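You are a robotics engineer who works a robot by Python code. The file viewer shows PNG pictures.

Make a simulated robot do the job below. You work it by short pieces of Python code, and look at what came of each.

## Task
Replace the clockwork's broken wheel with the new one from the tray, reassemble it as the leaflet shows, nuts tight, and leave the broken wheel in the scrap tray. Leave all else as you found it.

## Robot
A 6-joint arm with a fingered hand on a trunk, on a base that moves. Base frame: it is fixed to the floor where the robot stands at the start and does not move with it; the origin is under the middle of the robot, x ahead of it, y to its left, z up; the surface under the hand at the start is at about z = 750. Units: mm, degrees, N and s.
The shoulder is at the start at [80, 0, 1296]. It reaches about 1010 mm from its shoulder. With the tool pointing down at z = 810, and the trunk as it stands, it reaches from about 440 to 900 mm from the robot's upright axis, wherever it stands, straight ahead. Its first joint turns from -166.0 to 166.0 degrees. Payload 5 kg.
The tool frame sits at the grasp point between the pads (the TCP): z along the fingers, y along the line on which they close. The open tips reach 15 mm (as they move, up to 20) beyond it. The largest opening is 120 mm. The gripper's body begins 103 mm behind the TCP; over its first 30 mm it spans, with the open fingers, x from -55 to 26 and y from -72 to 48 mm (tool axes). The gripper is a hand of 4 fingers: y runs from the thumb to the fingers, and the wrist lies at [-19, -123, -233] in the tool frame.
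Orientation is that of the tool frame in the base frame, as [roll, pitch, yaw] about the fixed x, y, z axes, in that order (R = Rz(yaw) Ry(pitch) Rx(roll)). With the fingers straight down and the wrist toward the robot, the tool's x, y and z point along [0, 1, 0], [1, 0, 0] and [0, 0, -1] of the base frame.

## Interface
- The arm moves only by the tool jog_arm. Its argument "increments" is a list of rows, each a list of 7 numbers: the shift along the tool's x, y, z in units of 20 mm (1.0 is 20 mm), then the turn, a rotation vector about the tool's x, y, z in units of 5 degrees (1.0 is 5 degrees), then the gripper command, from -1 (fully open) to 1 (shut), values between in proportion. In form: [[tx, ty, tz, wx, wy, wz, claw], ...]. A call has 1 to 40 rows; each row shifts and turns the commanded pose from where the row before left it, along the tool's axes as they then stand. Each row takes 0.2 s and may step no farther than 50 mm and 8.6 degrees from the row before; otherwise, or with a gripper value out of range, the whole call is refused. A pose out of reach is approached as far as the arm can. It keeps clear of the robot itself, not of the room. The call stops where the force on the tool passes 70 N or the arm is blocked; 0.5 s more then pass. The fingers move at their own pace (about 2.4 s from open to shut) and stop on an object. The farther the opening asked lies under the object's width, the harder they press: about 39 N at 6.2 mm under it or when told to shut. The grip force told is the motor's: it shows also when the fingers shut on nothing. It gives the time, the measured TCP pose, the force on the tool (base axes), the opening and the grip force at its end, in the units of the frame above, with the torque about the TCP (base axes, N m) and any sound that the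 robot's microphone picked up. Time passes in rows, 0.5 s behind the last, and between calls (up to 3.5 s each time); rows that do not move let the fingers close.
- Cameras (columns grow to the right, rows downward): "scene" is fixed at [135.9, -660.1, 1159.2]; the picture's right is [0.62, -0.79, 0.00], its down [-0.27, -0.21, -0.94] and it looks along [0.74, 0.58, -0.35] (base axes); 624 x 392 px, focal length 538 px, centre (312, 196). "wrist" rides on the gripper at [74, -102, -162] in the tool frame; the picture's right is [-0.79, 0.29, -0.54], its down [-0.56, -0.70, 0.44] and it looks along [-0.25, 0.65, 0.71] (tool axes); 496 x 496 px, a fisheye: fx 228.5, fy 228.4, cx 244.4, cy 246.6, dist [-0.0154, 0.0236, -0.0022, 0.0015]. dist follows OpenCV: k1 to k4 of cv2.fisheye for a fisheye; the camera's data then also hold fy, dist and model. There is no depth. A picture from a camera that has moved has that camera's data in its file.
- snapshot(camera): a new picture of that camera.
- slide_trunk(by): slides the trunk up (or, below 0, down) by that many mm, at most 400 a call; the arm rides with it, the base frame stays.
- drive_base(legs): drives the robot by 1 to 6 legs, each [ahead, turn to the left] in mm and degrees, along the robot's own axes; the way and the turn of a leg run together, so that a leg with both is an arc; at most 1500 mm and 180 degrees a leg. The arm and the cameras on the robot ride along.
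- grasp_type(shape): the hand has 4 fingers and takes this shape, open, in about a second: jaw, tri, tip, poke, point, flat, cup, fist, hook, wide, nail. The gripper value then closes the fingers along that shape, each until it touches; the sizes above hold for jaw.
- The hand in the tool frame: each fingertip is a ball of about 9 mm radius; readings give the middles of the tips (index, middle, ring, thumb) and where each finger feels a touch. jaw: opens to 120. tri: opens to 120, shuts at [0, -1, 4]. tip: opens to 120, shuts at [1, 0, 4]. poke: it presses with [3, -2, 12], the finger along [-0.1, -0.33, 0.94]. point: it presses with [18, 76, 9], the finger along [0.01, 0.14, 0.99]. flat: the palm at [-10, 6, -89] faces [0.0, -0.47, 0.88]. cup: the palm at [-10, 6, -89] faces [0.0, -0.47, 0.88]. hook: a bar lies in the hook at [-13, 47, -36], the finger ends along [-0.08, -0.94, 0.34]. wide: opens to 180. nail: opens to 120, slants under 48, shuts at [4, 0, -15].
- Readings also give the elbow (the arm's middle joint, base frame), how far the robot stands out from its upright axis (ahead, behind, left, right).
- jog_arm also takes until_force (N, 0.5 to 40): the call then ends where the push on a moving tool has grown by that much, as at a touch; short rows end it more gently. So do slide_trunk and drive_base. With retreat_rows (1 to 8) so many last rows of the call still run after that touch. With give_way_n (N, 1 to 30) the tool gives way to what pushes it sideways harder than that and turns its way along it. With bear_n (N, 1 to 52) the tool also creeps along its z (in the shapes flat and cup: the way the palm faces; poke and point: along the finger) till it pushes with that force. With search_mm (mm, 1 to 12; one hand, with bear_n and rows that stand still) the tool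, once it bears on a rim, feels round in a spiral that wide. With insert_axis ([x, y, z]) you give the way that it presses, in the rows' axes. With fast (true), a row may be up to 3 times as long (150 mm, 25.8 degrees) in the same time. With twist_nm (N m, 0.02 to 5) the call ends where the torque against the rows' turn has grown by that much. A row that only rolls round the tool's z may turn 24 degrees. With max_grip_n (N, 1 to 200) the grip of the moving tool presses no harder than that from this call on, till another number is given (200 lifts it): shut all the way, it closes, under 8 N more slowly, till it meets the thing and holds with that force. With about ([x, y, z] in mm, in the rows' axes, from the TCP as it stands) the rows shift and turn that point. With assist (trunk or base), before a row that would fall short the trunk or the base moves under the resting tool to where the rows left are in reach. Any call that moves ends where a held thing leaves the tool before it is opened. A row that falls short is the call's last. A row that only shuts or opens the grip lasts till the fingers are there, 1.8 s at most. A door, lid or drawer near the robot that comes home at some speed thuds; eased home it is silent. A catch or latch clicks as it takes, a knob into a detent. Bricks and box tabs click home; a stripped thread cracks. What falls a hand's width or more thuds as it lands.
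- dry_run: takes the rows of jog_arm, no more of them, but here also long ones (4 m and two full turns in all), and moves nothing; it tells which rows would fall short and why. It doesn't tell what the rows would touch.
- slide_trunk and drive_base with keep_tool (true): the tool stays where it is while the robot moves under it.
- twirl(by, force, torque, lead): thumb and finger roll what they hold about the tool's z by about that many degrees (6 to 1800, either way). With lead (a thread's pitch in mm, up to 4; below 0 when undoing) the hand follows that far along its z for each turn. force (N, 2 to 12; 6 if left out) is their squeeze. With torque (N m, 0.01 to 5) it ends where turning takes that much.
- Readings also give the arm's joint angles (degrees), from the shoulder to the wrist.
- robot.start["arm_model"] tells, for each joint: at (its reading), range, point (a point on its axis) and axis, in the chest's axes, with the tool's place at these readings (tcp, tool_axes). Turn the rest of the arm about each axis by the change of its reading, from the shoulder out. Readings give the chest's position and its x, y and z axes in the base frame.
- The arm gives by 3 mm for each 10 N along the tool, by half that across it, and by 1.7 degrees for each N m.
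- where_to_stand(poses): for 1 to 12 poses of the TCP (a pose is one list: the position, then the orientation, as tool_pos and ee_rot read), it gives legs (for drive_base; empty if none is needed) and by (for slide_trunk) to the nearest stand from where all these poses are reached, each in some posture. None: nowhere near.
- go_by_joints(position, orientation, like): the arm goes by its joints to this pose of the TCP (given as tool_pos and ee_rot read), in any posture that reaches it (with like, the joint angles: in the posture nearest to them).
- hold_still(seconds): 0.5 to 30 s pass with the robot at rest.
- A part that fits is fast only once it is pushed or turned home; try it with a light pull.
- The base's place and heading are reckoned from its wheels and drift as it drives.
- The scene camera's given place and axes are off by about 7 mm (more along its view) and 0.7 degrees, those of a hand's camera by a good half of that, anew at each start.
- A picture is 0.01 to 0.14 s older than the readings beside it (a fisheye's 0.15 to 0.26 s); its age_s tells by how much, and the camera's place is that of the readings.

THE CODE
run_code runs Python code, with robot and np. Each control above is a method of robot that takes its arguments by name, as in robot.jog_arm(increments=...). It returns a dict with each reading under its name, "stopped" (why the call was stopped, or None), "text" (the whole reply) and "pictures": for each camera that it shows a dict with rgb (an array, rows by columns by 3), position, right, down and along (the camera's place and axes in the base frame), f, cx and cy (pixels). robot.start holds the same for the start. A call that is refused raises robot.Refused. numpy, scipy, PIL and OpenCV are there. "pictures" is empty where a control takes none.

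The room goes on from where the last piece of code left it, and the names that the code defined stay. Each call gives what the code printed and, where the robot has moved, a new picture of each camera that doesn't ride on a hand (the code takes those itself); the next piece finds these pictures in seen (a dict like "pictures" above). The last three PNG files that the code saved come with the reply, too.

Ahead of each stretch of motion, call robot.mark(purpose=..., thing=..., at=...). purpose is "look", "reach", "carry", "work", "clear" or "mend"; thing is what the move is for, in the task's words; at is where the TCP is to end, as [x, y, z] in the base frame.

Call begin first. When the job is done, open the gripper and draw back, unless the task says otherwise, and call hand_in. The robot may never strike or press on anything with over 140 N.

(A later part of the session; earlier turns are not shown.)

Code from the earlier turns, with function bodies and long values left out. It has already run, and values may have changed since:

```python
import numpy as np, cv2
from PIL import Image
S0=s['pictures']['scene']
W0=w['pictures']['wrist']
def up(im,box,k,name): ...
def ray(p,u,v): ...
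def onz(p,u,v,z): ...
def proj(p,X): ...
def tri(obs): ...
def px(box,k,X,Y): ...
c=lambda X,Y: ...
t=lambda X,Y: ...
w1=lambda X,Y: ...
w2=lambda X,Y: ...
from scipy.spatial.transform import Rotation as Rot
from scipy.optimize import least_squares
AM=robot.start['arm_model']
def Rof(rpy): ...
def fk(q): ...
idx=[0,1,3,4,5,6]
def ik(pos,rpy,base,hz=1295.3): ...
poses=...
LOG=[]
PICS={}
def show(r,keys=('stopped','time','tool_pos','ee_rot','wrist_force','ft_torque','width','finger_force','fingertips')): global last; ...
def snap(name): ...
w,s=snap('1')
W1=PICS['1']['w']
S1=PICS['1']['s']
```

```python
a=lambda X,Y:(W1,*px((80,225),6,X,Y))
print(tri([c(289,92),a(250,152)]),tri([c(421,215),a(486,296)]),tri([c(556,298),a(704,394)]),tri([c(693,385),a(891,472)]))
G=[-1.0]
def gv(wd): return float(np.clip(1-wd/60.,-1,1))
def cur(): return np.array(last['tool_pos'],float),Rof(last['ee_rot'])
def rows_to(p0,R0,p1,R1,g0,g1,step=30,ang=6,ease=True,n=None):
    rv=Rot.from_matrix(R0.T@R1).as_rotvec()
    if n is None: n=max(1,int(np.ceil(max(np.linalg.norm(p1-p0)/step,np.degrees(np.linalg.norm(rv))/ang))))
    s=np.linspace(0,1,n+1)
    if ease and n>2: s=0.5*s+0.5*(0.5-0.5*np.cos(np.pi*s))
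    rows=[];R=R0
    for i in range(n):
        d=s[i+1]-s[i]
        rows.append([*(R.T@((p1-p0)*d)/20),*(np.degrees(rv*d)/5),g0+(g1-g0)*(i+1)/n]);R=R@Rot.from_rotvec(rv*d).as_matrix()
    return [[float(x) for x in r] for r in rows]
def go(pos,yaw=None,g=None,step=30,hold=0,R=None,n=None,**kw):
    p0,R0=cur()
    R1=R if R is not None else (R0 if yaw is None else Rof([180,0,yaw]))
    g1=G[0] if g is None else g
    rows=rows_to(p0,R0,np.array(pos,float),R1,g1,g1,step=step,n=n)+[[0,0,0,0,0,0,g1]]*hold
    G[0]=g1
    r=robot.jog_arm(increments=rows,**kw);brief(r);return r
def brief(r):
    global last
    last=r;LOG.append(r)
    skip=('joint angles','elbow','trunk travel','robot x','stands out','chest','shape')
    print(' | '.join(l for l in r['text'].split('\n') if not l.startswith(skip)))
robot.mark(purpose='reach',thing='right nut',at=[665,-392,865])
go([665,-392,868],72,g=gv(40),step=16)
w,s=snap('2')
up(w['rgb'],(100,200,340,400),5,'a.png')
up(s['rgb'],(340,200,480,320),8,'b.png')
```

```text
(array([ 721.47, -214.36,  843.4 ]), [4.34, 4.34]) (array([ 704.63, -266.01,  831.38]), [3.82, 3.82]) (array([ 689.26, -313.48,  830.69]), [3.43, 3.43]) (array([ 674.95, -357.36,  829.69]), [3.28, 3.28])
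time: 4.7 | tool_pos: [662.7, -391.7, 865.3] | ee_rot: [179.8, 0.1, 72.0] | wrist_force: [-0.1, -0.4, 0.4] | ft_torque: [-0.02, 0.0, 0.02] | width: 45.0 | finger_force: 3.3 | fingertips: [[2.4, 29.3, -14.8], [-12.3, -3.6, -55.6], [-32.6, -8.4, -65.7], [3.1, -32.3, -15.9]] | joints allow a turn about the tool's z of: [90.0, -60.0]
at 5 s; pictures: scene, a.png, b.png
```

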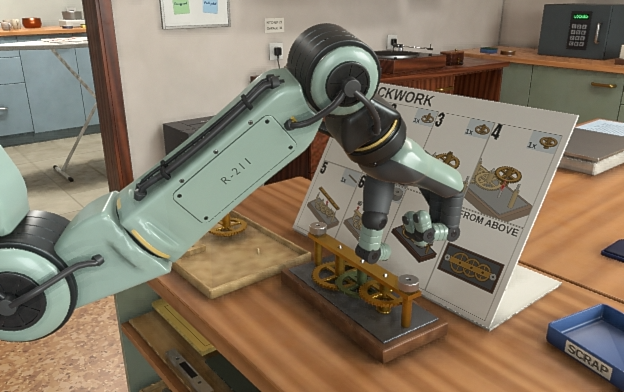

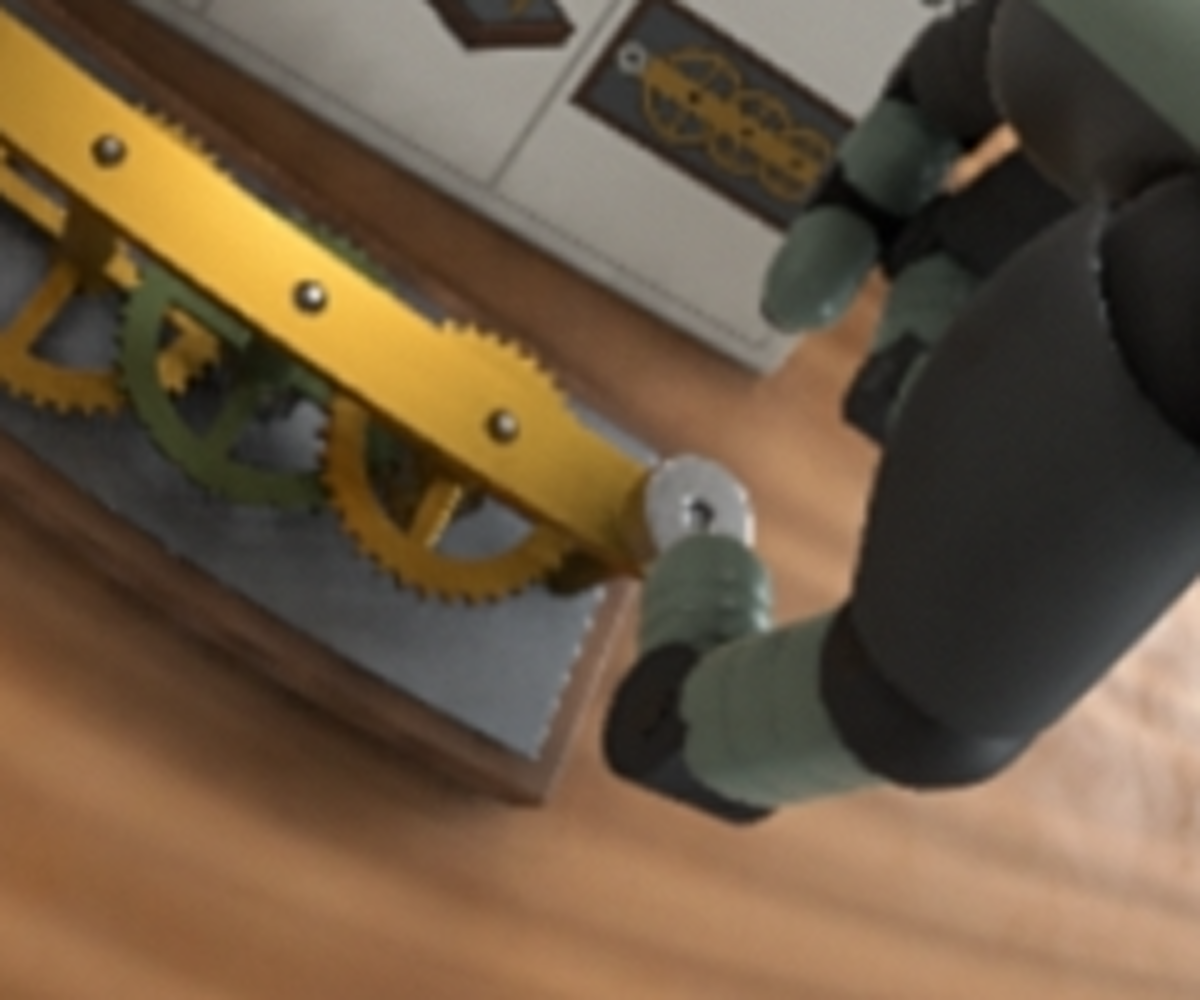

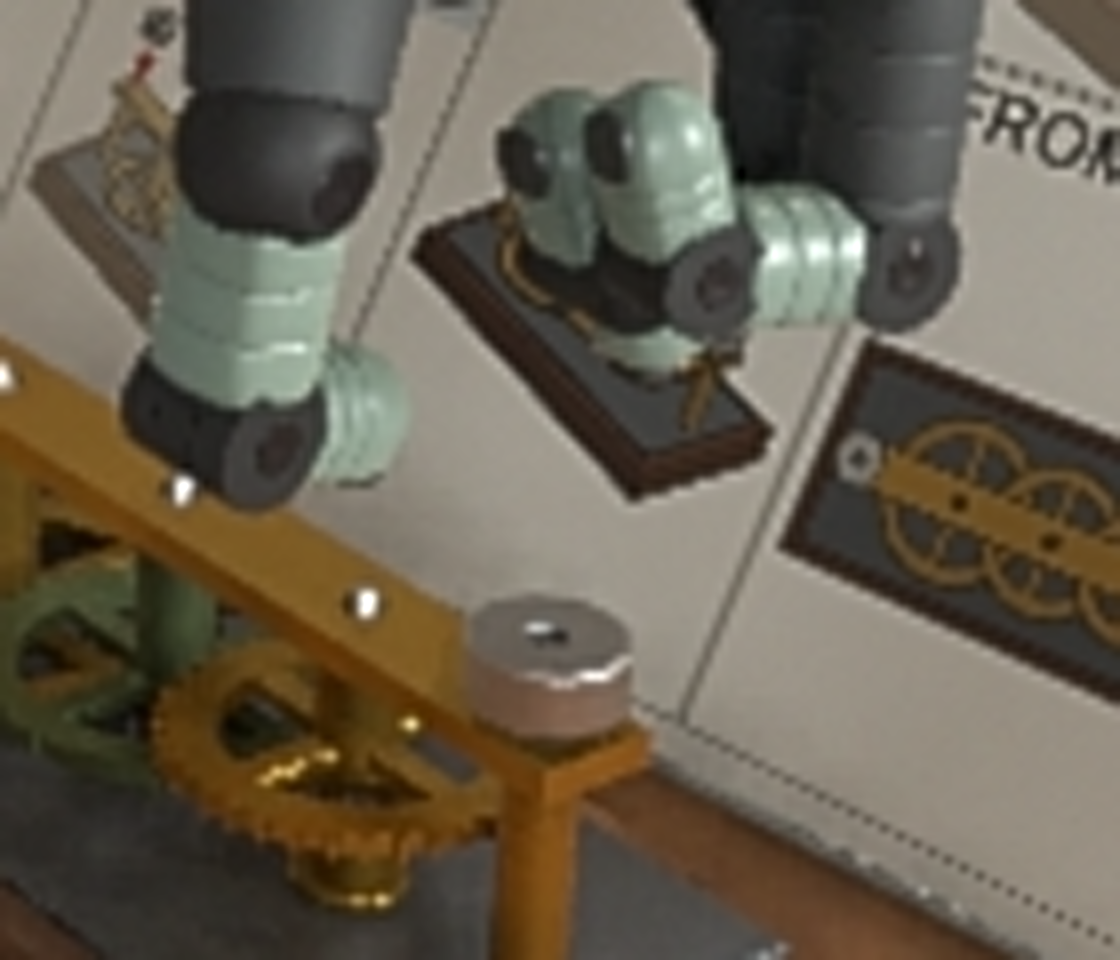

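```python
def tipsW(r): 
    return np.array(r['tool_pos'])+np.array(r['fingertips'])@Rof(r['ee_rot']).T
def sph(p,X,rad):
    d=X-p['position'];d/=np.linalg.norm(d);e1=np.cross(d,[0,0,1]);e1/=np.linalg.norm(e1);e2=np.cross(d,e1)
    return np.array([proj(p,X+rad*(np.cos(a)*e1+np.sin(a)*e2)) for a in np.linspace(0,2*np.pi,40)])
def circ(p,X,rad,n=60):
    return np.array([proj(p,np.array(X)+rad*np.array([np.cos(a),np.sin(a),0])) for a in np.linspace(0,2*np.pi,n)])
def crop(p,cen,half,k,curves=(),pts=(),grid=False,gam=1.0):
    x0=int(round(cen[0]))-half;y0=int(round(cen[1]))-half
    im=cv2.copyMakeBorder(p['rgb'],200,200,200,200,cv2.BORDER_CONSTANT)[y0+200:y0+200+2*half,x0+200:x0+200+2*half]
    A=cv2.resize(np.ascontiguousarray(im),None,fx=k,fy=k,interpolation=cv2.INTER_CUBIC)
    if gam!=1: A=(255*(A/255.)**gam).astype(np.uint8)
    T=lambda q:((np.array(q)-[x0,y0]+.5)*k-.5)
    for cv_ in curves:
        for q in T(cv_): cv2.circle(A,(int(round(q[0])),int(round(q[1]))),1,(255,0,0),-1)
    for q in pts:
        q=T(q);cv2.drawMarker(A,(int(round(q[0])),int(round(q[1]))),(0,255,255),cv2.MARKER_CROSS,9,1)
    cv2.putText(A,f'{x0},{y0} x{k}',(3,12),cv2.FONT_HERSHEY_SIMPLEX,.45,(255,255,0),1)
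    return A
def sheet(ims,cols,name):
    while len(ims)%cols: ims=ims+[np.zeros_like(ims[0])]
    Image.fromarray(np.vstack([np.hstack(ims[i:i+cols]) for i in range(0,len(ims),cols)])).save(name)
for cam,nm in (('s','a.png'),('w','b.png')):
    ims=[]
    for k_ in ('0','0n','1','2'):
        P=PICS[k_];T=tipsW(P['r'])
        for j in (3,0):
            ims.append(crop(P[cam],proj(P[cam],T[j]),20,8,[sph(P[cam],T[j],9)],gam=.8))
    sheet(ims,4,nm)
print(PICS['2']['w']['age_s'])
```

```text
0.21
at 5 s; pictures: a.png, b.png
```

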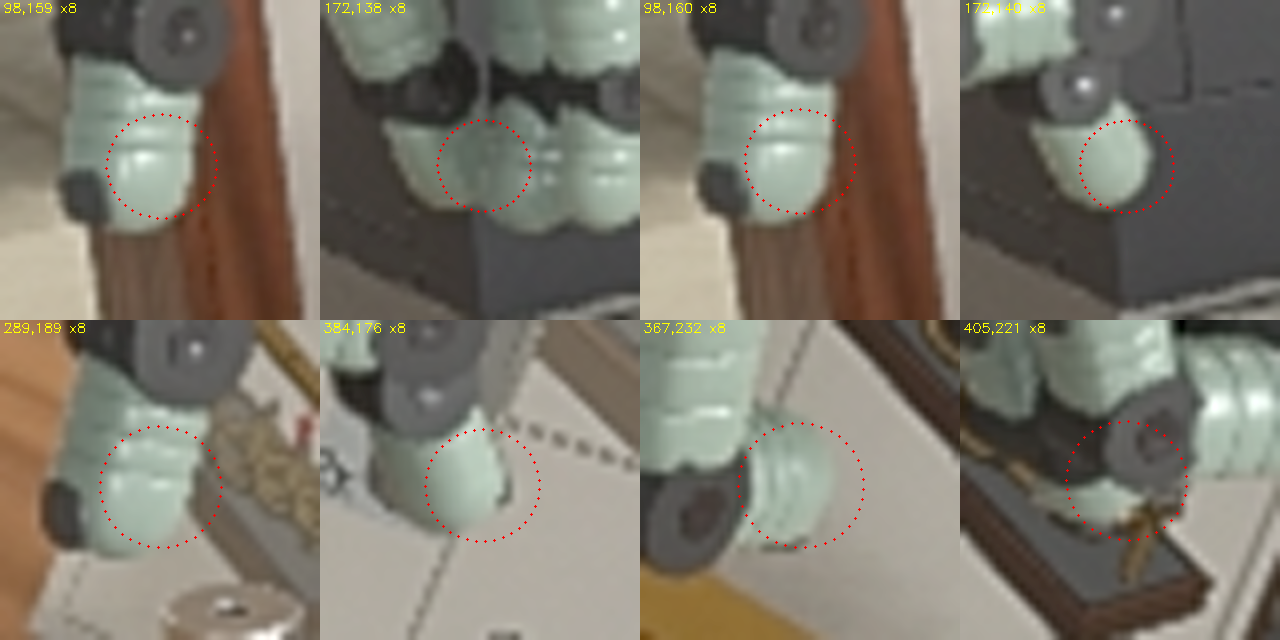

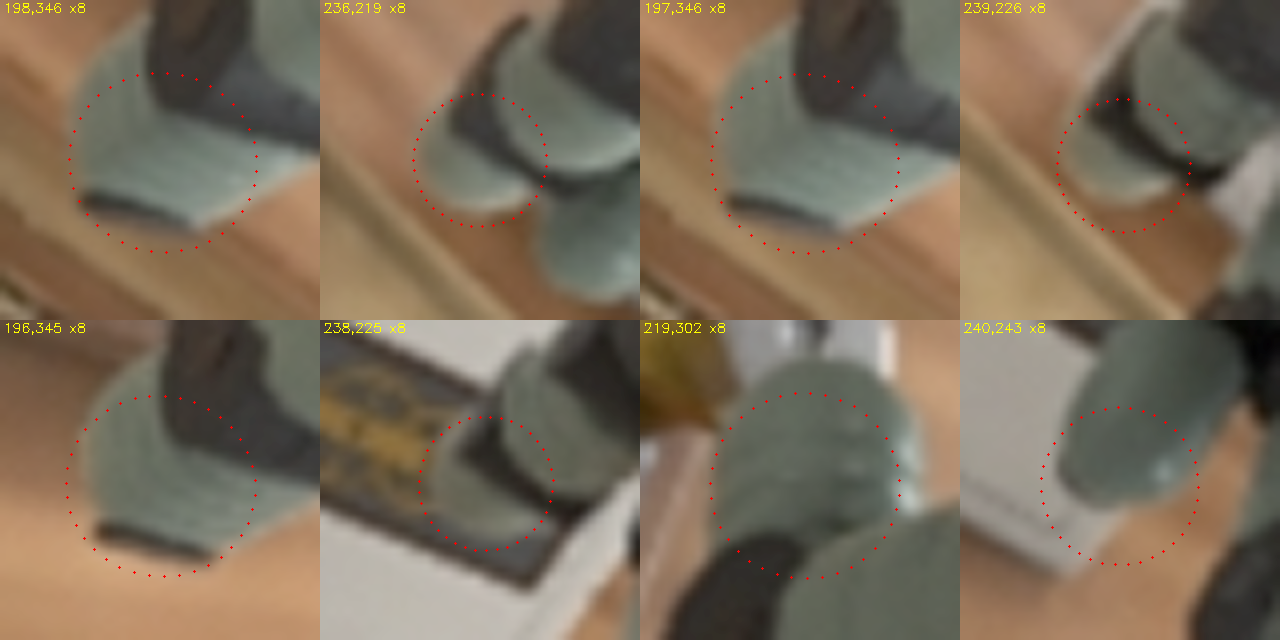

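```python
def camT(P):
    R=Rof(P['r']['ee_rot']);w=P['w']
    return R.T@(w['position']-np.array(P['r']['tool_pos'])),R.T@np.c_[w['right'],w['down'],w['along']]
for k_,P in PICS.items():
    p_,R_=camT(P);print(k_,p_,Rot.from_matrix(R_).as_euler('xyz',degrees=True))
x=robot.snapshot(camera='wrist');print(x['text'],x['taken'],x['pictures']['wrist']['position'],PICS['2']['w']['position'])
W2=PICS['2']['w'];S2=PICS['2']['s']
up(W2['rgb'],(0,0,496,496),2,'a.png')
print(robot.dry_run(increments=[[0,0,0,0,0,0,G[0]]])['text'])
```

```text
0 [  74.8 -102.1 -162. ] [ 31.75  32.81 159.89]
0n [  74.8 -102.1 -161.9] [ 31.77  32.83 159.93]
1 [  72.88 -101.94 -160.7 ] [ 31.77  32.85 159.86]
2 [  73.84  -99.75 -162.98] [ 31.78  32.68 159.89]
taken  [ 590.2 -290.2 1027.8] [ 590.2 -290.2 1027.8]
every row is in reach
fingertips at the last pose, as now bent (base frame): [[693.0, -400.0, 882.0], [657.0, -404.0, 922.0], [647.0, -422.0, 932.0], [636.0, -381.0, 883.0]]
at 5 s; pictures: scene, a.png
```

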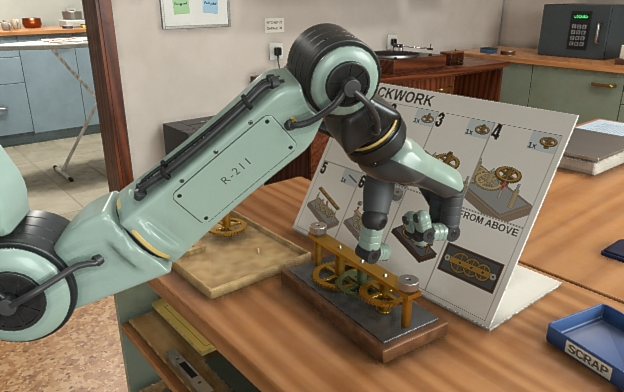

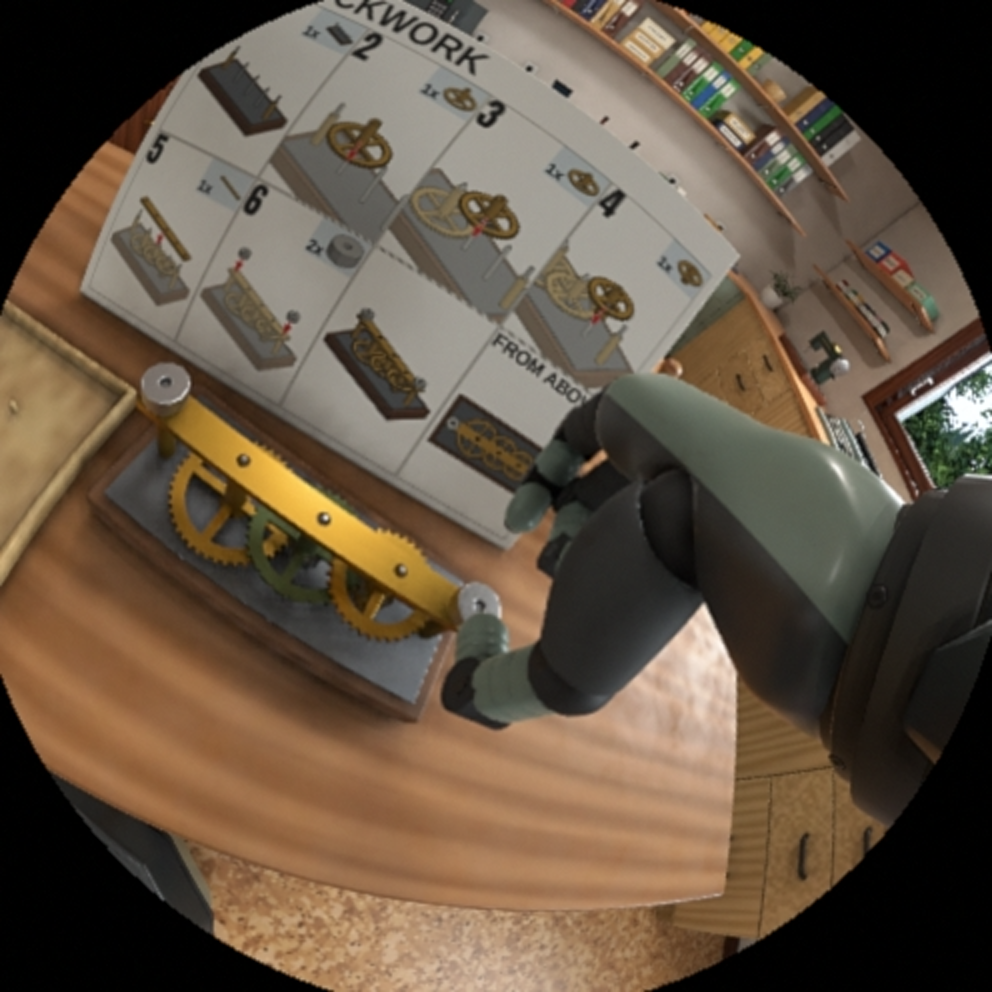

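```python
brief(robot.hold_still(seconds=0.5))
w,s=snap('2b');print(w['position']);print(camT(PICS['2b'])[0])
print(robot.dry_run(increments=[[0,0,0,0,0,0,G[0]]]))
```

```text
time: 5.2 | tool_pos: [662.8, -392.0, 865.8] | ee_rot: [179.8, 0.0, 71.9] | wrist_force: [0.0, 0.1, -0.2] | mean force: [0.09, 0.16, 0.07] | ft_torque: [0.01, 0.02, -0.02] | width: 40.5 | finger_force: 0.0 | fingertips: [[2.4, 29.3, -14.8], [-12.3, -3.6, -55.6], [-32.6, -8.4, -65.7], [0.9, -29.4, -16.8]]
[ 590.4 -290.2 1028.1]
[  74.27  -99.88 -162.65]
{'stopped': None, 'text': 'every row is in reach\nfingertips at the last pose, as now bent (base frame): [[693.0, -400.0, 882.0], [657.0, -404.0, 922.0], [647.0, -422.0, 932.0], [637.0, -382.0, 884.0]]', 'every row is in reach': '', 'fingertips at the last pose, as now bent (base frame)': [[693.0, -400.0, 882.0], [657.0, -404.0, 922.0], [647.0, -422.0, 932.0], [637.0, -382.0, 884.0]], 'pictures': {}}
at 5 s; pictures: scene
```

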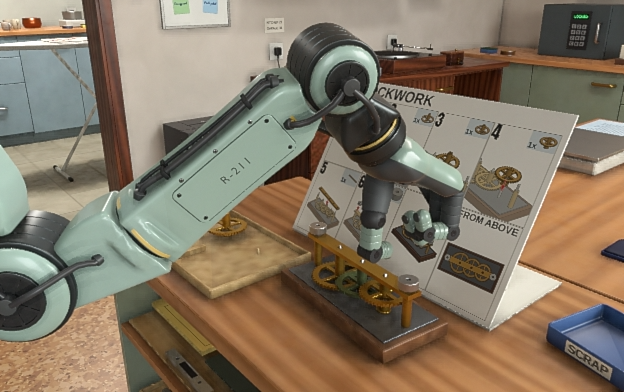

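```python
KEY='fingertips at the last pose, as now bent (base frame)'
def cmd_pose(n=8):
    rng=np.random.default_rng(0);tt=np.array(last['fingertips']);A=[];B=[]
    for i in range(n):
        d=np.array([(-1)**i*100,(-1)**(i//2)*70,-40-60*((i//4)%2)])+rng.uniform(-5,5,3)
        r=robot.dry_run(increments=[[*(float(v) for v in d/20),0,0,0,G[0]]])
        A+=list(tt+d);B+=r[KEY]
    A=np.array(A);B=np.array(B);R,_=Rot.align_vectors(B-B.mean(0),A-A.mean(0));R=R.as_matrix()
    p=B.mean(0)-R@A.mean(0);return p,R,np.std(B-(A@R.T+p))
p,R,e=cmd_pose();print(p,Rot.from_matrix(R).as_euler('xyz',degrees=True),e)
W2=PICS['2b']['w'];S2=PICS['2b']['s']
def camtool(w): 
    return w['position']
up(W2['rgb'],(0,150,260,380),5,'a.png')
up(W2['rgb'],(30,0,380,280),3.5,'b.png')
```

```text
[ 664.47 -392.9   866.6 ] [-179.97   -0.09   72.04] 0.534208949839865
at 5 s; pictures: scene, a.png, b.png
```

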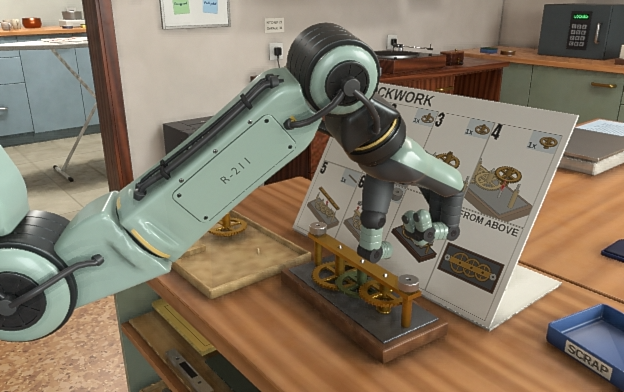

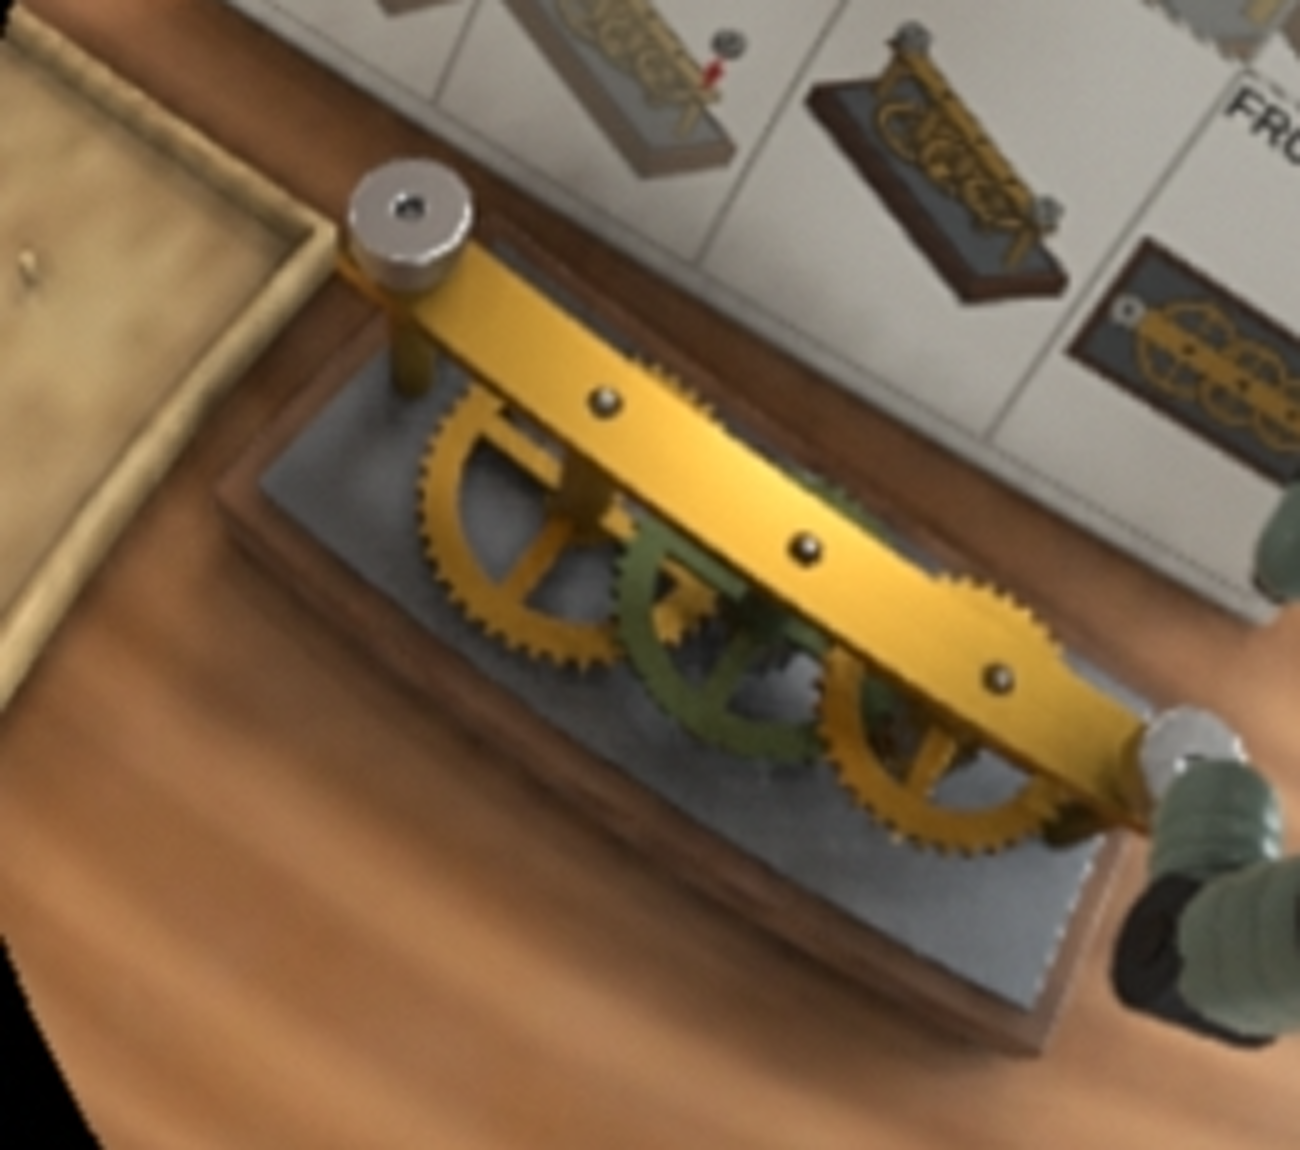

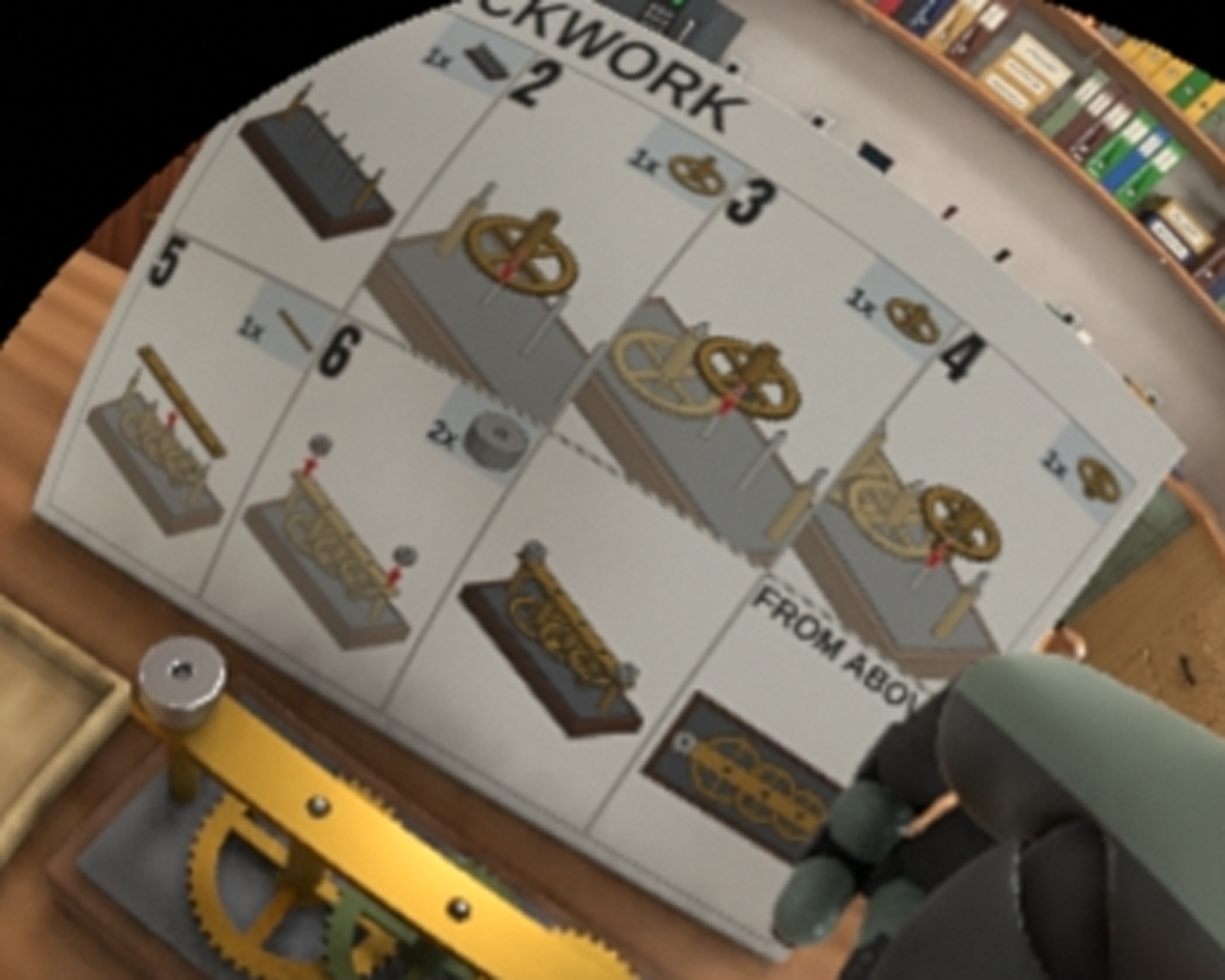

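```python
def projN(p,X):
    X=np.asarray(X,float)-p['position'];cx=X@p['right'];cy=X@p['down'];cz=X@p['along']
    if p.get('model')=='fisheye':
        r=np.hypot(cx,cy)+1e-9;t=np.arctan2(r,cz);k=p['dist'];td=t*(1+k[0]*t**2+k[1]*t**4+k[2]*t**6+k[3]*t**8)
        return np.stack([p['cx']+p['f']*td*cx/r,p['cy']+p['fy']*td*cy/r],-1)
    return np.stack([p['cx']+p['f']*cx/cz,p['cy']+p['f']*cy/cz],-1)
lf=lambda X,Y:(S0,*px((290,70),4,X,Y))
b2=lambda X,Y:(W2,*px((30,0),3.5,X,Y))
c1=lambda X,Y:(W1,*px((40,15),4,X,Y))
TR=tri([lf(1156,180),b2(1186,452),c1(1226,526)])[0];BL=tri([lf(12,636),b2(33,512),c1(29,718)])[0];BR=tri([lf(800,1036),b2(782,955),c1(872,1046)])[0]
print(TR,BL,BR)
eu=(BR-BL)/np.linalg.norm(BR-BL);ev=TR-BR;ev-=eu*(ev@eu);Hh=np.linalg.norm(ev);ev/=Hh;Ww=np.linalg.norm(BR-BL);print(Ww,Hh)
def rect(p,O,e1,e2,w,h,res=1.):
    U,V=np.meshgrid(np.arange(int(w/res))*res,np.arange(int(h/res))*res)
    q=projN(p,O+U[...,None]*e1+V[...,None]*e2).astype(np.float32)
    return cv2.remap(p['rgb'],q[...,0],q[...,1],cv2.INTER_CUBIC)
O=BL+ev*(Hh+10)-eu*10
ims=[rect(p,O,eu,-ev,Ww+20,Hh+20,.75) for p in (S0,W1,W2,W0)]
sheet(ims,2,'a.png')
```

```text
[ 888.52 -505.12 1014.89] [841.16 -67.52 754.87] [ 752.49 -473.76  757.09]
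415.80710566180056 293.15535464700355
at 5 s; pictures: a.png
```

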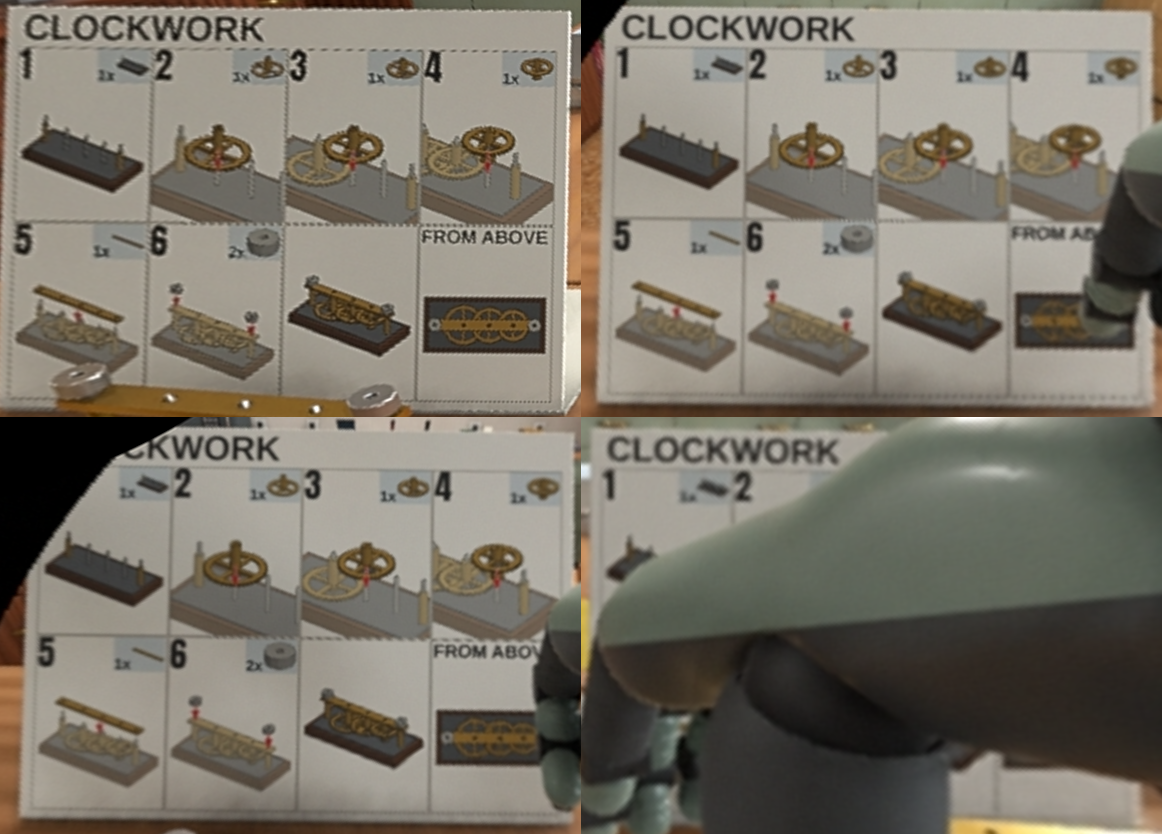

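```python
res=.75
gray=lambda a:cv2.cvtColor(a,cv2.COLOR_RGB2GRAY).astype(np.float32)
ref=gray(cv2.GaussianBlur(rect(S0,O,eu,-ev,Ww+20,Hh+20,res),(0,0),1.0))
feats=[(45,28),(120,28),(240,28),(28,66),(125,68),(165,68),(262,70),(298,68),(400,70),(433,68),(535,70),(50,140),(115,165),(215,148),(352,148),(490,145),(25,240),(122,242),(160,242),(258,244),(60,300),(100,345),(178,298),(250,325),(315,295),(385,330),(445,238),(440,320)]
OBS=[]  # (picture, point, u, v, sigma)
def P3(x,y): return O+x*res*eu-y*res*ev
def match_leaf(name,p):
    im=gray(rect(p,O,eu,-ev,Ww+20,Hh+20,res));n=0
    for i,(x,y) in enumerate(feats):
        h=18;T=ref[y-h:y+h+1,x-h:x+h+1]
        x0=max(0,x-h-30);y0=max(0,y-h-30);A=im[y0:y+h+31,x0:x+h+41]
        m=cv2.matchTemplate(A,T,cv2.TM_CCOEFF_NORMED);_,mx,_,(a,b)=cv2.minMaxLoc(m)
        if mx<.88 or a in(0,m.shape[1]-1) or b in (0,m.shape[0]-1): continue
        sp=lambda l,c_,r:.5*(l-r)/(l-2*c_+r)
        X=x0+a+h+sp(*m[b,a-1:a+2]);Y=y0+b+h+sp(*m[b-1:b+2,a])
        OBS.append((name,f'L{i}',*proj(p,P3(X,Y)),.25));n+=1
    return n
CAM={'S':S0,'0':W0,'1':W1,'2':W2,'2a':PICS['2']['w']}
for n_ in ('0','1','2'): print(n_,match_leaf(n_,CAM[n_]))
for i,(x,y) in enumerate(feats):
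    if any(o[1]==f'L{i}' for o in OBS): OBS.append(('S',f'L{i}',*proj(S0,P3(x,y)),.25))
def add(cam,box,k,d,sg=.4):
    for n_,(X,Y) in d.items(): OBS.append((cam,n_,*px(box,k,X,Y),sg))
add('S',(270,210),6,dict(nL=(289,92),nR=(829,415),a1=(420,219),a2=(555,302),a3=(692,389),pc1=(683,799),pc0=(110,356)))
add('S',(110,185),6,dict(new=(694,162),pegF=(540,198),pegN=(888,378),tc1=(72,210),tc2=(592,76),tc3=(1203,404),tc4=(604,636),rib1=(208,263),rib2=(402,410)),.7)
add('0',(290,295),10,dict(nR=(818,642),a3=(684,545),a2=(585,416),a1=(461,262),pc1=(550,868)))
add('0',(85,160),5,dict(new=(689,384),pegF=(443,250),pegN=(845,611),tc1=(57,288),tc2=(436,62),rib1=(224,402),rib2=(516,692)),.7)
add('1',(80,225),6,dict(nL=(250,152),a1=(486,297),a2=(704,395),a3=(891,472),pc0=(105,424)))
add('1',(0,0),2,dict(tc3=(186,487),tc4=(104,741),pegN=(74,522)),.7)
add('2',(0,150),5,dict(nL=(410,208),a1=(605,400),a2=(806,548),a3=(999,678),pc0=(259,484),pc1=(1031,1010)))
add('2',(0,150),5,dict(pegN=(26,255)),.7)
add('2a',(100,200),5,dict(nR=(700,514),a3=(504,425),a2=(311,295),a1=(109,149)))
# fingertip observations: (camera, tool-frame picture, tip index, u, v)
TIPOBS=[('S','1',3,*px((289,189),8,135,172)),('S','1',0,*px((384,176),8,135,160)),('S','2',3,*px((367,232),8,135,165)),
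        ('S','0n',3,*px((98,160),8,132,172)),('S','0n',0,*px((172,140),8,142,162))]
def fixcam(p,x):
    R=np.c_[p['right'],p['down'],p['along']];R2=R@Rot.from_rotvec(np.radians(x[3:6])).as_matrix()
    q=dict(p);q.update(position=p['position']+R@x[:3],right=R2[:,0],down=R2[:,1],along=R2[:,2]);return q
def shiftcam(p,d,yaw=0):
    Rz=Rof([0,0,yaw]);q=dict(p);q.update(position=Rz@p['position']+d,right=Rz@p['right'],down=Rz@p['down'],along=Rz@p['along']);return q
def toolof(w):
    Rc=Rot.from_euler('xyz',[31.77,32.84,159.89],degrees=True).as_matrix();R=np.c_[w['right'],w['down'],w['along']]@Rc.T
    return w['position']-R@np.array([74,-102,-162.]),R
EXTRA=[]
def BA(verbose=True):
    global XS,XW,PT,CC,PRE
    names=sorted({o[1] for o in OBS if len({q[0] for q in OBS if q[1]==o[1]})>1});ni={n:i for i,n in enumerate(names)}
    obs=[o for o in OBS if o[1] in ni];cams=sorted({o[0] for o in obs}-{'S'})
    X0=np.array([tri([(CAM[o[0]],o[2],o[3]) for o in obs if o[1]==n])[0] for n in names])
    by={c_:[o for o in obs if o[0]==c_] for c_ in cams+['S']}
    by={c_:(np.array([ni[o[1]] for o in v]),np.array([o[2:4] for o in v]),np.array([o[4] for o in v]),[o[1] for o in v]) for c_,v in by.items()}
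    nc=len(cams)
    def build(x):
        C={'S':fixcam(S0,x[:6])}
        for i,c_ in enumerate(cams):
            p=fixcam(CAM[c_],x[6:12]);p=fixcam(p,x[15+6*i:21+6*i])
            if c_=='0': p=shiftcam(p,np.r_[x[12:14],0],x[14])
            C[c_]=p
        return C,x[15+6*nc:].reshape(-1,3)
    def f(x):
        C,X=build(x);r=[x[:3]/[4,4,7],x[3:6]/.5,x[6:9]/[2.5,2.5,4],x[9:12]/.3,x[12:15]/[3,3,.5],(x[15:15+6*nc].reshape(-1,6)/[.3,.3,.3,.04,.04,.04]).ravel()]
        for c_,(ii,uv,sg,_) in by.items(): r.append(((projN(C[c_],X[ii])-uv)/sg[:,None]).ravel())
        for c_,k_,j,u,v in TIPOBS:
            p,R=toolof(PICS[k_]['w']);T=p+R@np.array(PICS[k_]['r']['fingertips'][j])
            if k_ in('0','0n') and c_=='S': T=Rof([0,0,x[14]])@T+np.r_[x[12:14],0]
            r.append((proj(C[c_],T)-[u,v])/1.0)
        D={n:X[i] for n,i in ni.items()}
        for e in EXTRA: r.append(np.atleast_1d(e(D)))
        return np.concatenate(r)
    s=least_squares(f,np.r_[np.zeros(15+6*nc),X0.ravel()],loss='soft_l1',f_scale=2)
    CC,X=build(s.x);XS=s.x[:6];XW=s.x[6:12];PRE=s.x[12:15];PT={n:X[i] for n,i in ni.items()}
    cov=np.linalg.inv(s.jac.T@s.jac);sd=np.sqrt(np.diag(cov))
    if verbose:
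        print('scene',XS,'wrist',XW,'+-',sd[6:12],'pre',PRE,'cost',s.cost,len(s.fun)-len(s.x))
        for n in names:
            if n[0]!='L': print(n,PT[n],sd[15+6*nc+3*ni[n]:][:3])
        for c_,(ii,uv,sg,nn) in by.items():
            e=projN(CC[c_],X[ii])-uv;print(c_,'rms',np.sqrt((e**2).mean()).round(2),[(nn[i],e[i].round(1)) for i in range(len(e)) if np.linalg.norm(e[i])>1])
EXTRA[:]=[lambda D:(D['nL'][2]-D['nR'][2])/.3,lambda D:(D['a1'][2]-D['a3'][2])/.3,lambda D:(D['pc0'][2]-D['pc1'][2])/.3,lambda D:(np.array([D['tc1'][2],D['tc2'][2],D['tc3'][2]])-D['tc4'][2])/.7]
BA()
```

```text
0 6
1 27
2 25
scene [ 4.47 -3.83 -3.11 -0.34  0.03  0.01] wrist [-7.52 -3.41 -5.71 -0.1   0.24 -0.37] +- [1.58 1.6  1.46 0.16 0.13 0.18] pre [-0.71 -0.42 -0.06] cost 22.614765743995093 150
a1 [ 711.73 -262.81  823.34] [1.82 1.32 1.29]
a2 [ 695.32 -311.83  823.54] [1.78 1.28 1.34]
a3 [ 680.35 -357.13  823.33] [1.75 1.28 1.29]
nL [ 729.16 -209.3   836.81] [1.91 1.39 1.29]
nR [ 666.61 -397.15  836.92] [1.76 1.33 1.28]
new [746.03  14.02 795.76] [2.71 2.19 1.92]
pc0 [ 689.08 -183.93  769.91] [1.95 1.45 1.37]
pc1 [ 619.19 -394.77  769.88] [1.78 1.37 1.36]
pegF [767.88 113.62 751.02] [3.14 2.64 2.31]
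pegN [725.09 -85.4  762.92] [2.21 1.81 1.82]
rib1 [658.15 138.5  759.29] [2.93 2.61 2.2 ]
rib2 [631.11  11.12 759.57] [2.54 2.13 1.87]
tc1 [654.72 206.4  760.31] [3.01 2.82 1.67]
tc2 [838.99 167.13 760.41] [3.39 2.89 1.68]
tc3 [ 768.58 -164.62  760.69] [2.32 1.79 1.67]
tc4 [ 583.43 -125.93  760.4 ] [2.14 1.74 1.58]
0 rms 0.18 []
1 rms 0.1 []
2 rms 0.08 []
2a rms 0.1 []
S rms 0.14 []
at 5 s; pictures: none, as the robot has not moved
```

```python
def tipsC(P):
    p,R=toolof(P['w']);return p+np.array(P['r']['fingertips'])@R.T
ims=[]
for xx in (np.zeros(6),XW):
    for k_ in ('1','2b'):
        P=PICS[k_];T=tipsC(P);cw=fixcam(P['w'],xx)
        for j in (3,0):
            ims.append(crop(P['w'],proj(P['w'],T[j]),26,6,[sph(cw,T[j],9)],gam=.7))
for k_ in ('1','2b'):
    P=PICS[k_];T=tipsC(P)
    for j in (3,0): ims.append(crop(P['s'],proj(CC['S'],T[j]),26,6,[sph(CC['S'],T[j],9)],gam=.8))
sheet(ims,4,'a.png')
```

```text
at 5 s; pictures: a.png
```

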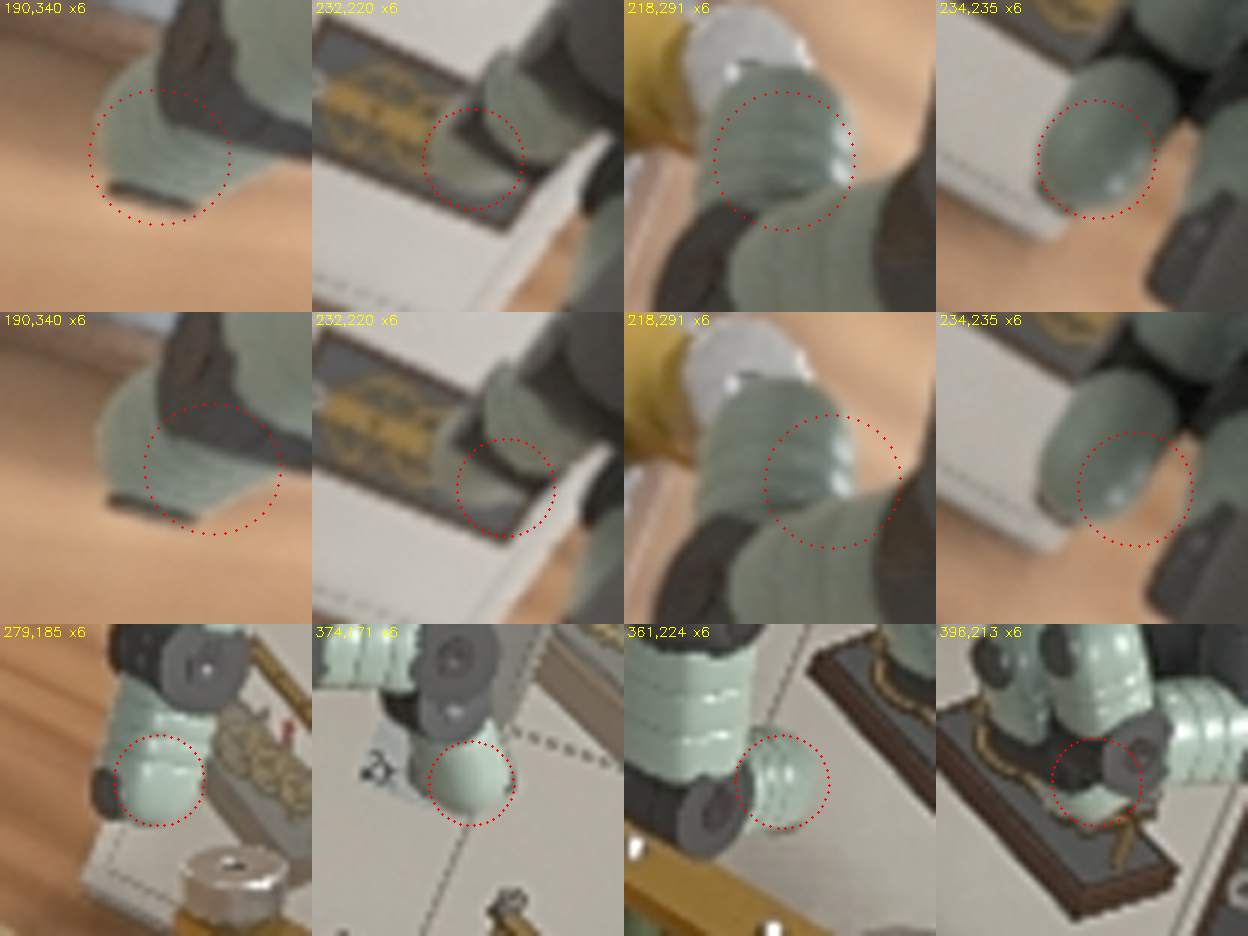

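```python
PICS['2a']=PICS['2'];PICS['2']=PICS['2b']
TIPOBS=[('S','1',3,*px((289,189),8,135,172)),('S','1',0,*px((384,176),8,135,160)),('S','2',3,*px((361,224),6,152,160)),
        ('S','0n',3,*px((98,160),8,132,172)),('S','0n',0,*px((172,140),8,142,162)),
        ('1','1',3,*px((190,340),6,163,146)),('1','1',0,*px((232,220),6,165,154)),('2','2',3,*px((218,291),6,152,142)),('2','2',0,*px((234,235),6,157,153))]
SGP=[.8,.8,.8,.08,.08,.08]
def BA(verbose=True,x0=None):
    global XS,XW,PT,CC,PRE,DEV
    names=sorted({o[1] for o in OBS if len({q[0] for q in OBS if q[1]==o[1]})>1});ni={n:i for i,n in enumerate(names)}
    obs=[o for o in OBS if o[1] in ni];cams=sorted({o[0] for o in obs}-{'S'})
    X0=np.array([PT[n] if n in PT else tri([(CAM[o[0]],o[2],o[3]) for o in obs if o[1]==n])[0] for n in names])
    by={c_:[o for o in obs if o[0]==c_] for c_ in cams+['S']}
    by={c_:(np.array([ni[o[1]] for o in v]),np.array([o[2:4] for o in v]),np.array([o[4] for o in v]),[o[1] for o in v]) for c_,v in by.items()}
    nc=len(cams)
    def build(x):
        C={'S':fixcam(S0,x[:6])};N={}
        for i,c_ in enumerate(cams):
            p=fixcam(CAM[c_],x[15+6*i:21+6*i])
            if c_=='0': p=shiftcam(p,np.r_[x[12:14],0],x[14])
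            N[c_]=p;C[c_]=fixcam(p,x[6:12])
        N['0n']=N['0']
        return C,x[15+6*nc:].reshape(-1,3),N
    def f(x,tips=False):
        C,X,N=build(x);r=[x[:3]/[5,5,8],x[3:6]/.6,x[6:9]/[2.,2.,3.5],x[9:12]/.3,x[12:15]/[5,5,.7],(x[15:15+6*nc].reshape(-1,6)/SGP).ravel()]
        for c_,(ii,uv,sg,_) in by.items(): r.append(((projN(C[c_],X[ii])-uv)/sg[:,None]).ravel())
        for c_,k_,j,u,v in TIPOBS:
            p,R=toolof(N[k_]);T=p+R@np.array(PICS[k_]['r']['fingertips'][j])
            r.append((proj(C[c_],T)-[u,v])/1.0)
            if tips: print(c_,k_,j,r[-1])
        D={n:X[i] for n,i in ni.items()}
        for e in EXTRA: r.append(np.atleast_1d(e(D)))
        return np.concatenate(r)
    s=least_squares(f,np.r_[XS,XW,PRE,np.zeros(6*nc),X0.ravel()],loss='soft_l1',f_scale=2)
    CC,X,N=build(s.x);XS=s.x[:6];XW=s.x[6:12];PRE=s.x[12:15];PT={n:X[i] for n,i in ni.items()};DEV=dict(zip(cams,s.x[15:15+6*nc].reshape(-1,6)))
    cov=np.linalg.inv(s.jac.T@s.jac);sd=np.sqrt(np.diag(cov))
    if verbose:
        f(s.x,True)
        print('scene',XS,'wrist',XW,'+-',sd[6:12],'pre',PRE,'cost',s.cost,len(s.fun)-len(s.x))
        for n in names:
            if n[0]!='L': print(n,PT[n],sd[15+6*nc+3*ni[n]:][:3])
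        for c_,(ii,uv,sg,nn) in by.items():
            e=projN(CC[c_],X[ii])-uv;print(c_,DEV.get(c_),'rms',np.sqrt((e**2).mean()).round(2),[(nn[i],e[i].round(1)) for i in range(len(e)) if np.linalg.norm(e[i])>1])
BA()
```

```text
S 1 3 [-0.95  1.1 ]
S 1 0 [-0.78  2.06]
S 2 3 [-1.13 -0.53]
S 0n 3 [-0.74 -0.85]
S 0n 0 [-0.54  0.55]
1 1 3 [ 0.51 -2.3 ]
1 1 0 [-0.61 -0.04]
2 2 3 [1.89 0.25]
2 2 0 [ 0.69 -0.12]
scene [ 5.15 -3.15 -1.7  -0.28  0.16  0.08] wrist [-1.17 -0.01 -5.34 -0.22  0.16 -0.27] +- [0.64 0.8  1.32 0.19 0.15 0.19] pre [-0.76 -2.33 -0.16] cost 24.322052242884777 158
a1 [ 707.24 -268.84  827.26] [0.98 0.98 1.07]
a2 [ 690.88 -317.24  827.46] [0.91 0.84 1.13]
a3 [ 675.98 -361.95  827.24] [0.84 0.81 1.07]
nL [ 724.73 -215.94  840.46] [1.14 1.23 1.04]
nR [ 662.29 -401.36  840.56] [0.88 0.91 1.03]
new [741.98   4.58 800.39] [2.26 2.56 1.84]
pc0 [ 684.99 -190.69  774.46] [1.19 1.33 1.28]
pc1 [ 615.39 -399.01  774.42] [0.97 0.92 1.27]
pegF [763.91 103.02 756.24] [2.8  3.22 2.33]
pegN [720.73 -93.44 767.89] [1.62 1.96 1.78]
rib1 [655.76 128.06 764.2 ] [2.57 3.21 2.24]
rib2 [628.52   2.08 764.44] [2.06 2.45 1.88]
tc1 [652.68 195.35 765.17] [2.7  3.56 1.69]
tc2 [834.53 155.82 765.33] [3.14 3.62 1.69]
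tc3 [ 763.56 -171.79  765.54] [1.81 1.77 1.66]
tc4 [ 580.63 -133.17  765.27] [1.53 1.72 1.59]
0 [ 0.14 -0.04 -0.14  0.05  0.04  0.01] rms 0.2 []
1 [ 0.76 -0.45  1.49 -0.06 -0.02  0.04] rms 0.09 []
2 [-0.43  0.15 -0.65  0.02  0.03 -0.08] rms 0.08 []
2a [-0.74  0.2  -0.38 -0.01 -0.03  0.01] rms 0.09 []
S None rms 0.13 []
at 5 s; pictures: none, as the robot has not moved
```

```python
ax=(PT['nL']-PT['nR']);ax[2]=0;print(np.linalg.norm(ax),np.degrees(np.arctan2(ax[1],ax[0])));ax/=np.linalg.norm(ax);ay=np.array([ax[1],-ax[0],0])
for n in ('a3','a2','a1','nL','pc0','pc1'): print(n,(PT[n]-PT['nR'])@ax,(PT[n]-PT['nR'])@ay)
Z=lambda X,z:np.array([X[0],X[1],z])
S=CC['S']
def line(p,A,B,n=30): return projN(p,np.linspace(A,B,n))
def ov(p):
    cs=[]
    for n in('nR','nL'): cs+=[circ(p,Z(PT[n],840.5),12,30),circ(p,Z(PT[n],829),12,30)]
    for sgn in(1,-1): cs.append(line(p,Z(PT['nR'],826)+sgn*10*ay-12*ax,Z(PT['nL'],826)+sgn*10*ay+12*ax,60))
    cs+=[circ(p,Z(PT['a3'],802),30),circ(p,Z(PT['a2'],793),35),circ(p,Z(PT['a1'],784),39)]
    return cs
sheet([crop(S,proj(S,Z(PT['a3'],810)),55,10,ov(S))],1,'a.png')
sheet([crop(CC['2'],proj(CC['2'],Z(PT['a2'],810)),105,6,ov(CC['2']))],1,'b.png')
```

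```text
195.6522929767159 71.38899033843572
a3 41.71910404478466 0.39158071393382826
a2 88.84570717076744 0.2515494031050462
a1 139.93770004728992 0.30669623658597445
nL 195.6522929767159 1.5194458248793838e-15
pc0 206.89202402292898 -45.71542888320921
pc1 -12.741240865012783 -45.20340602040688
at 5 s; pictures: a.png, b.png
```

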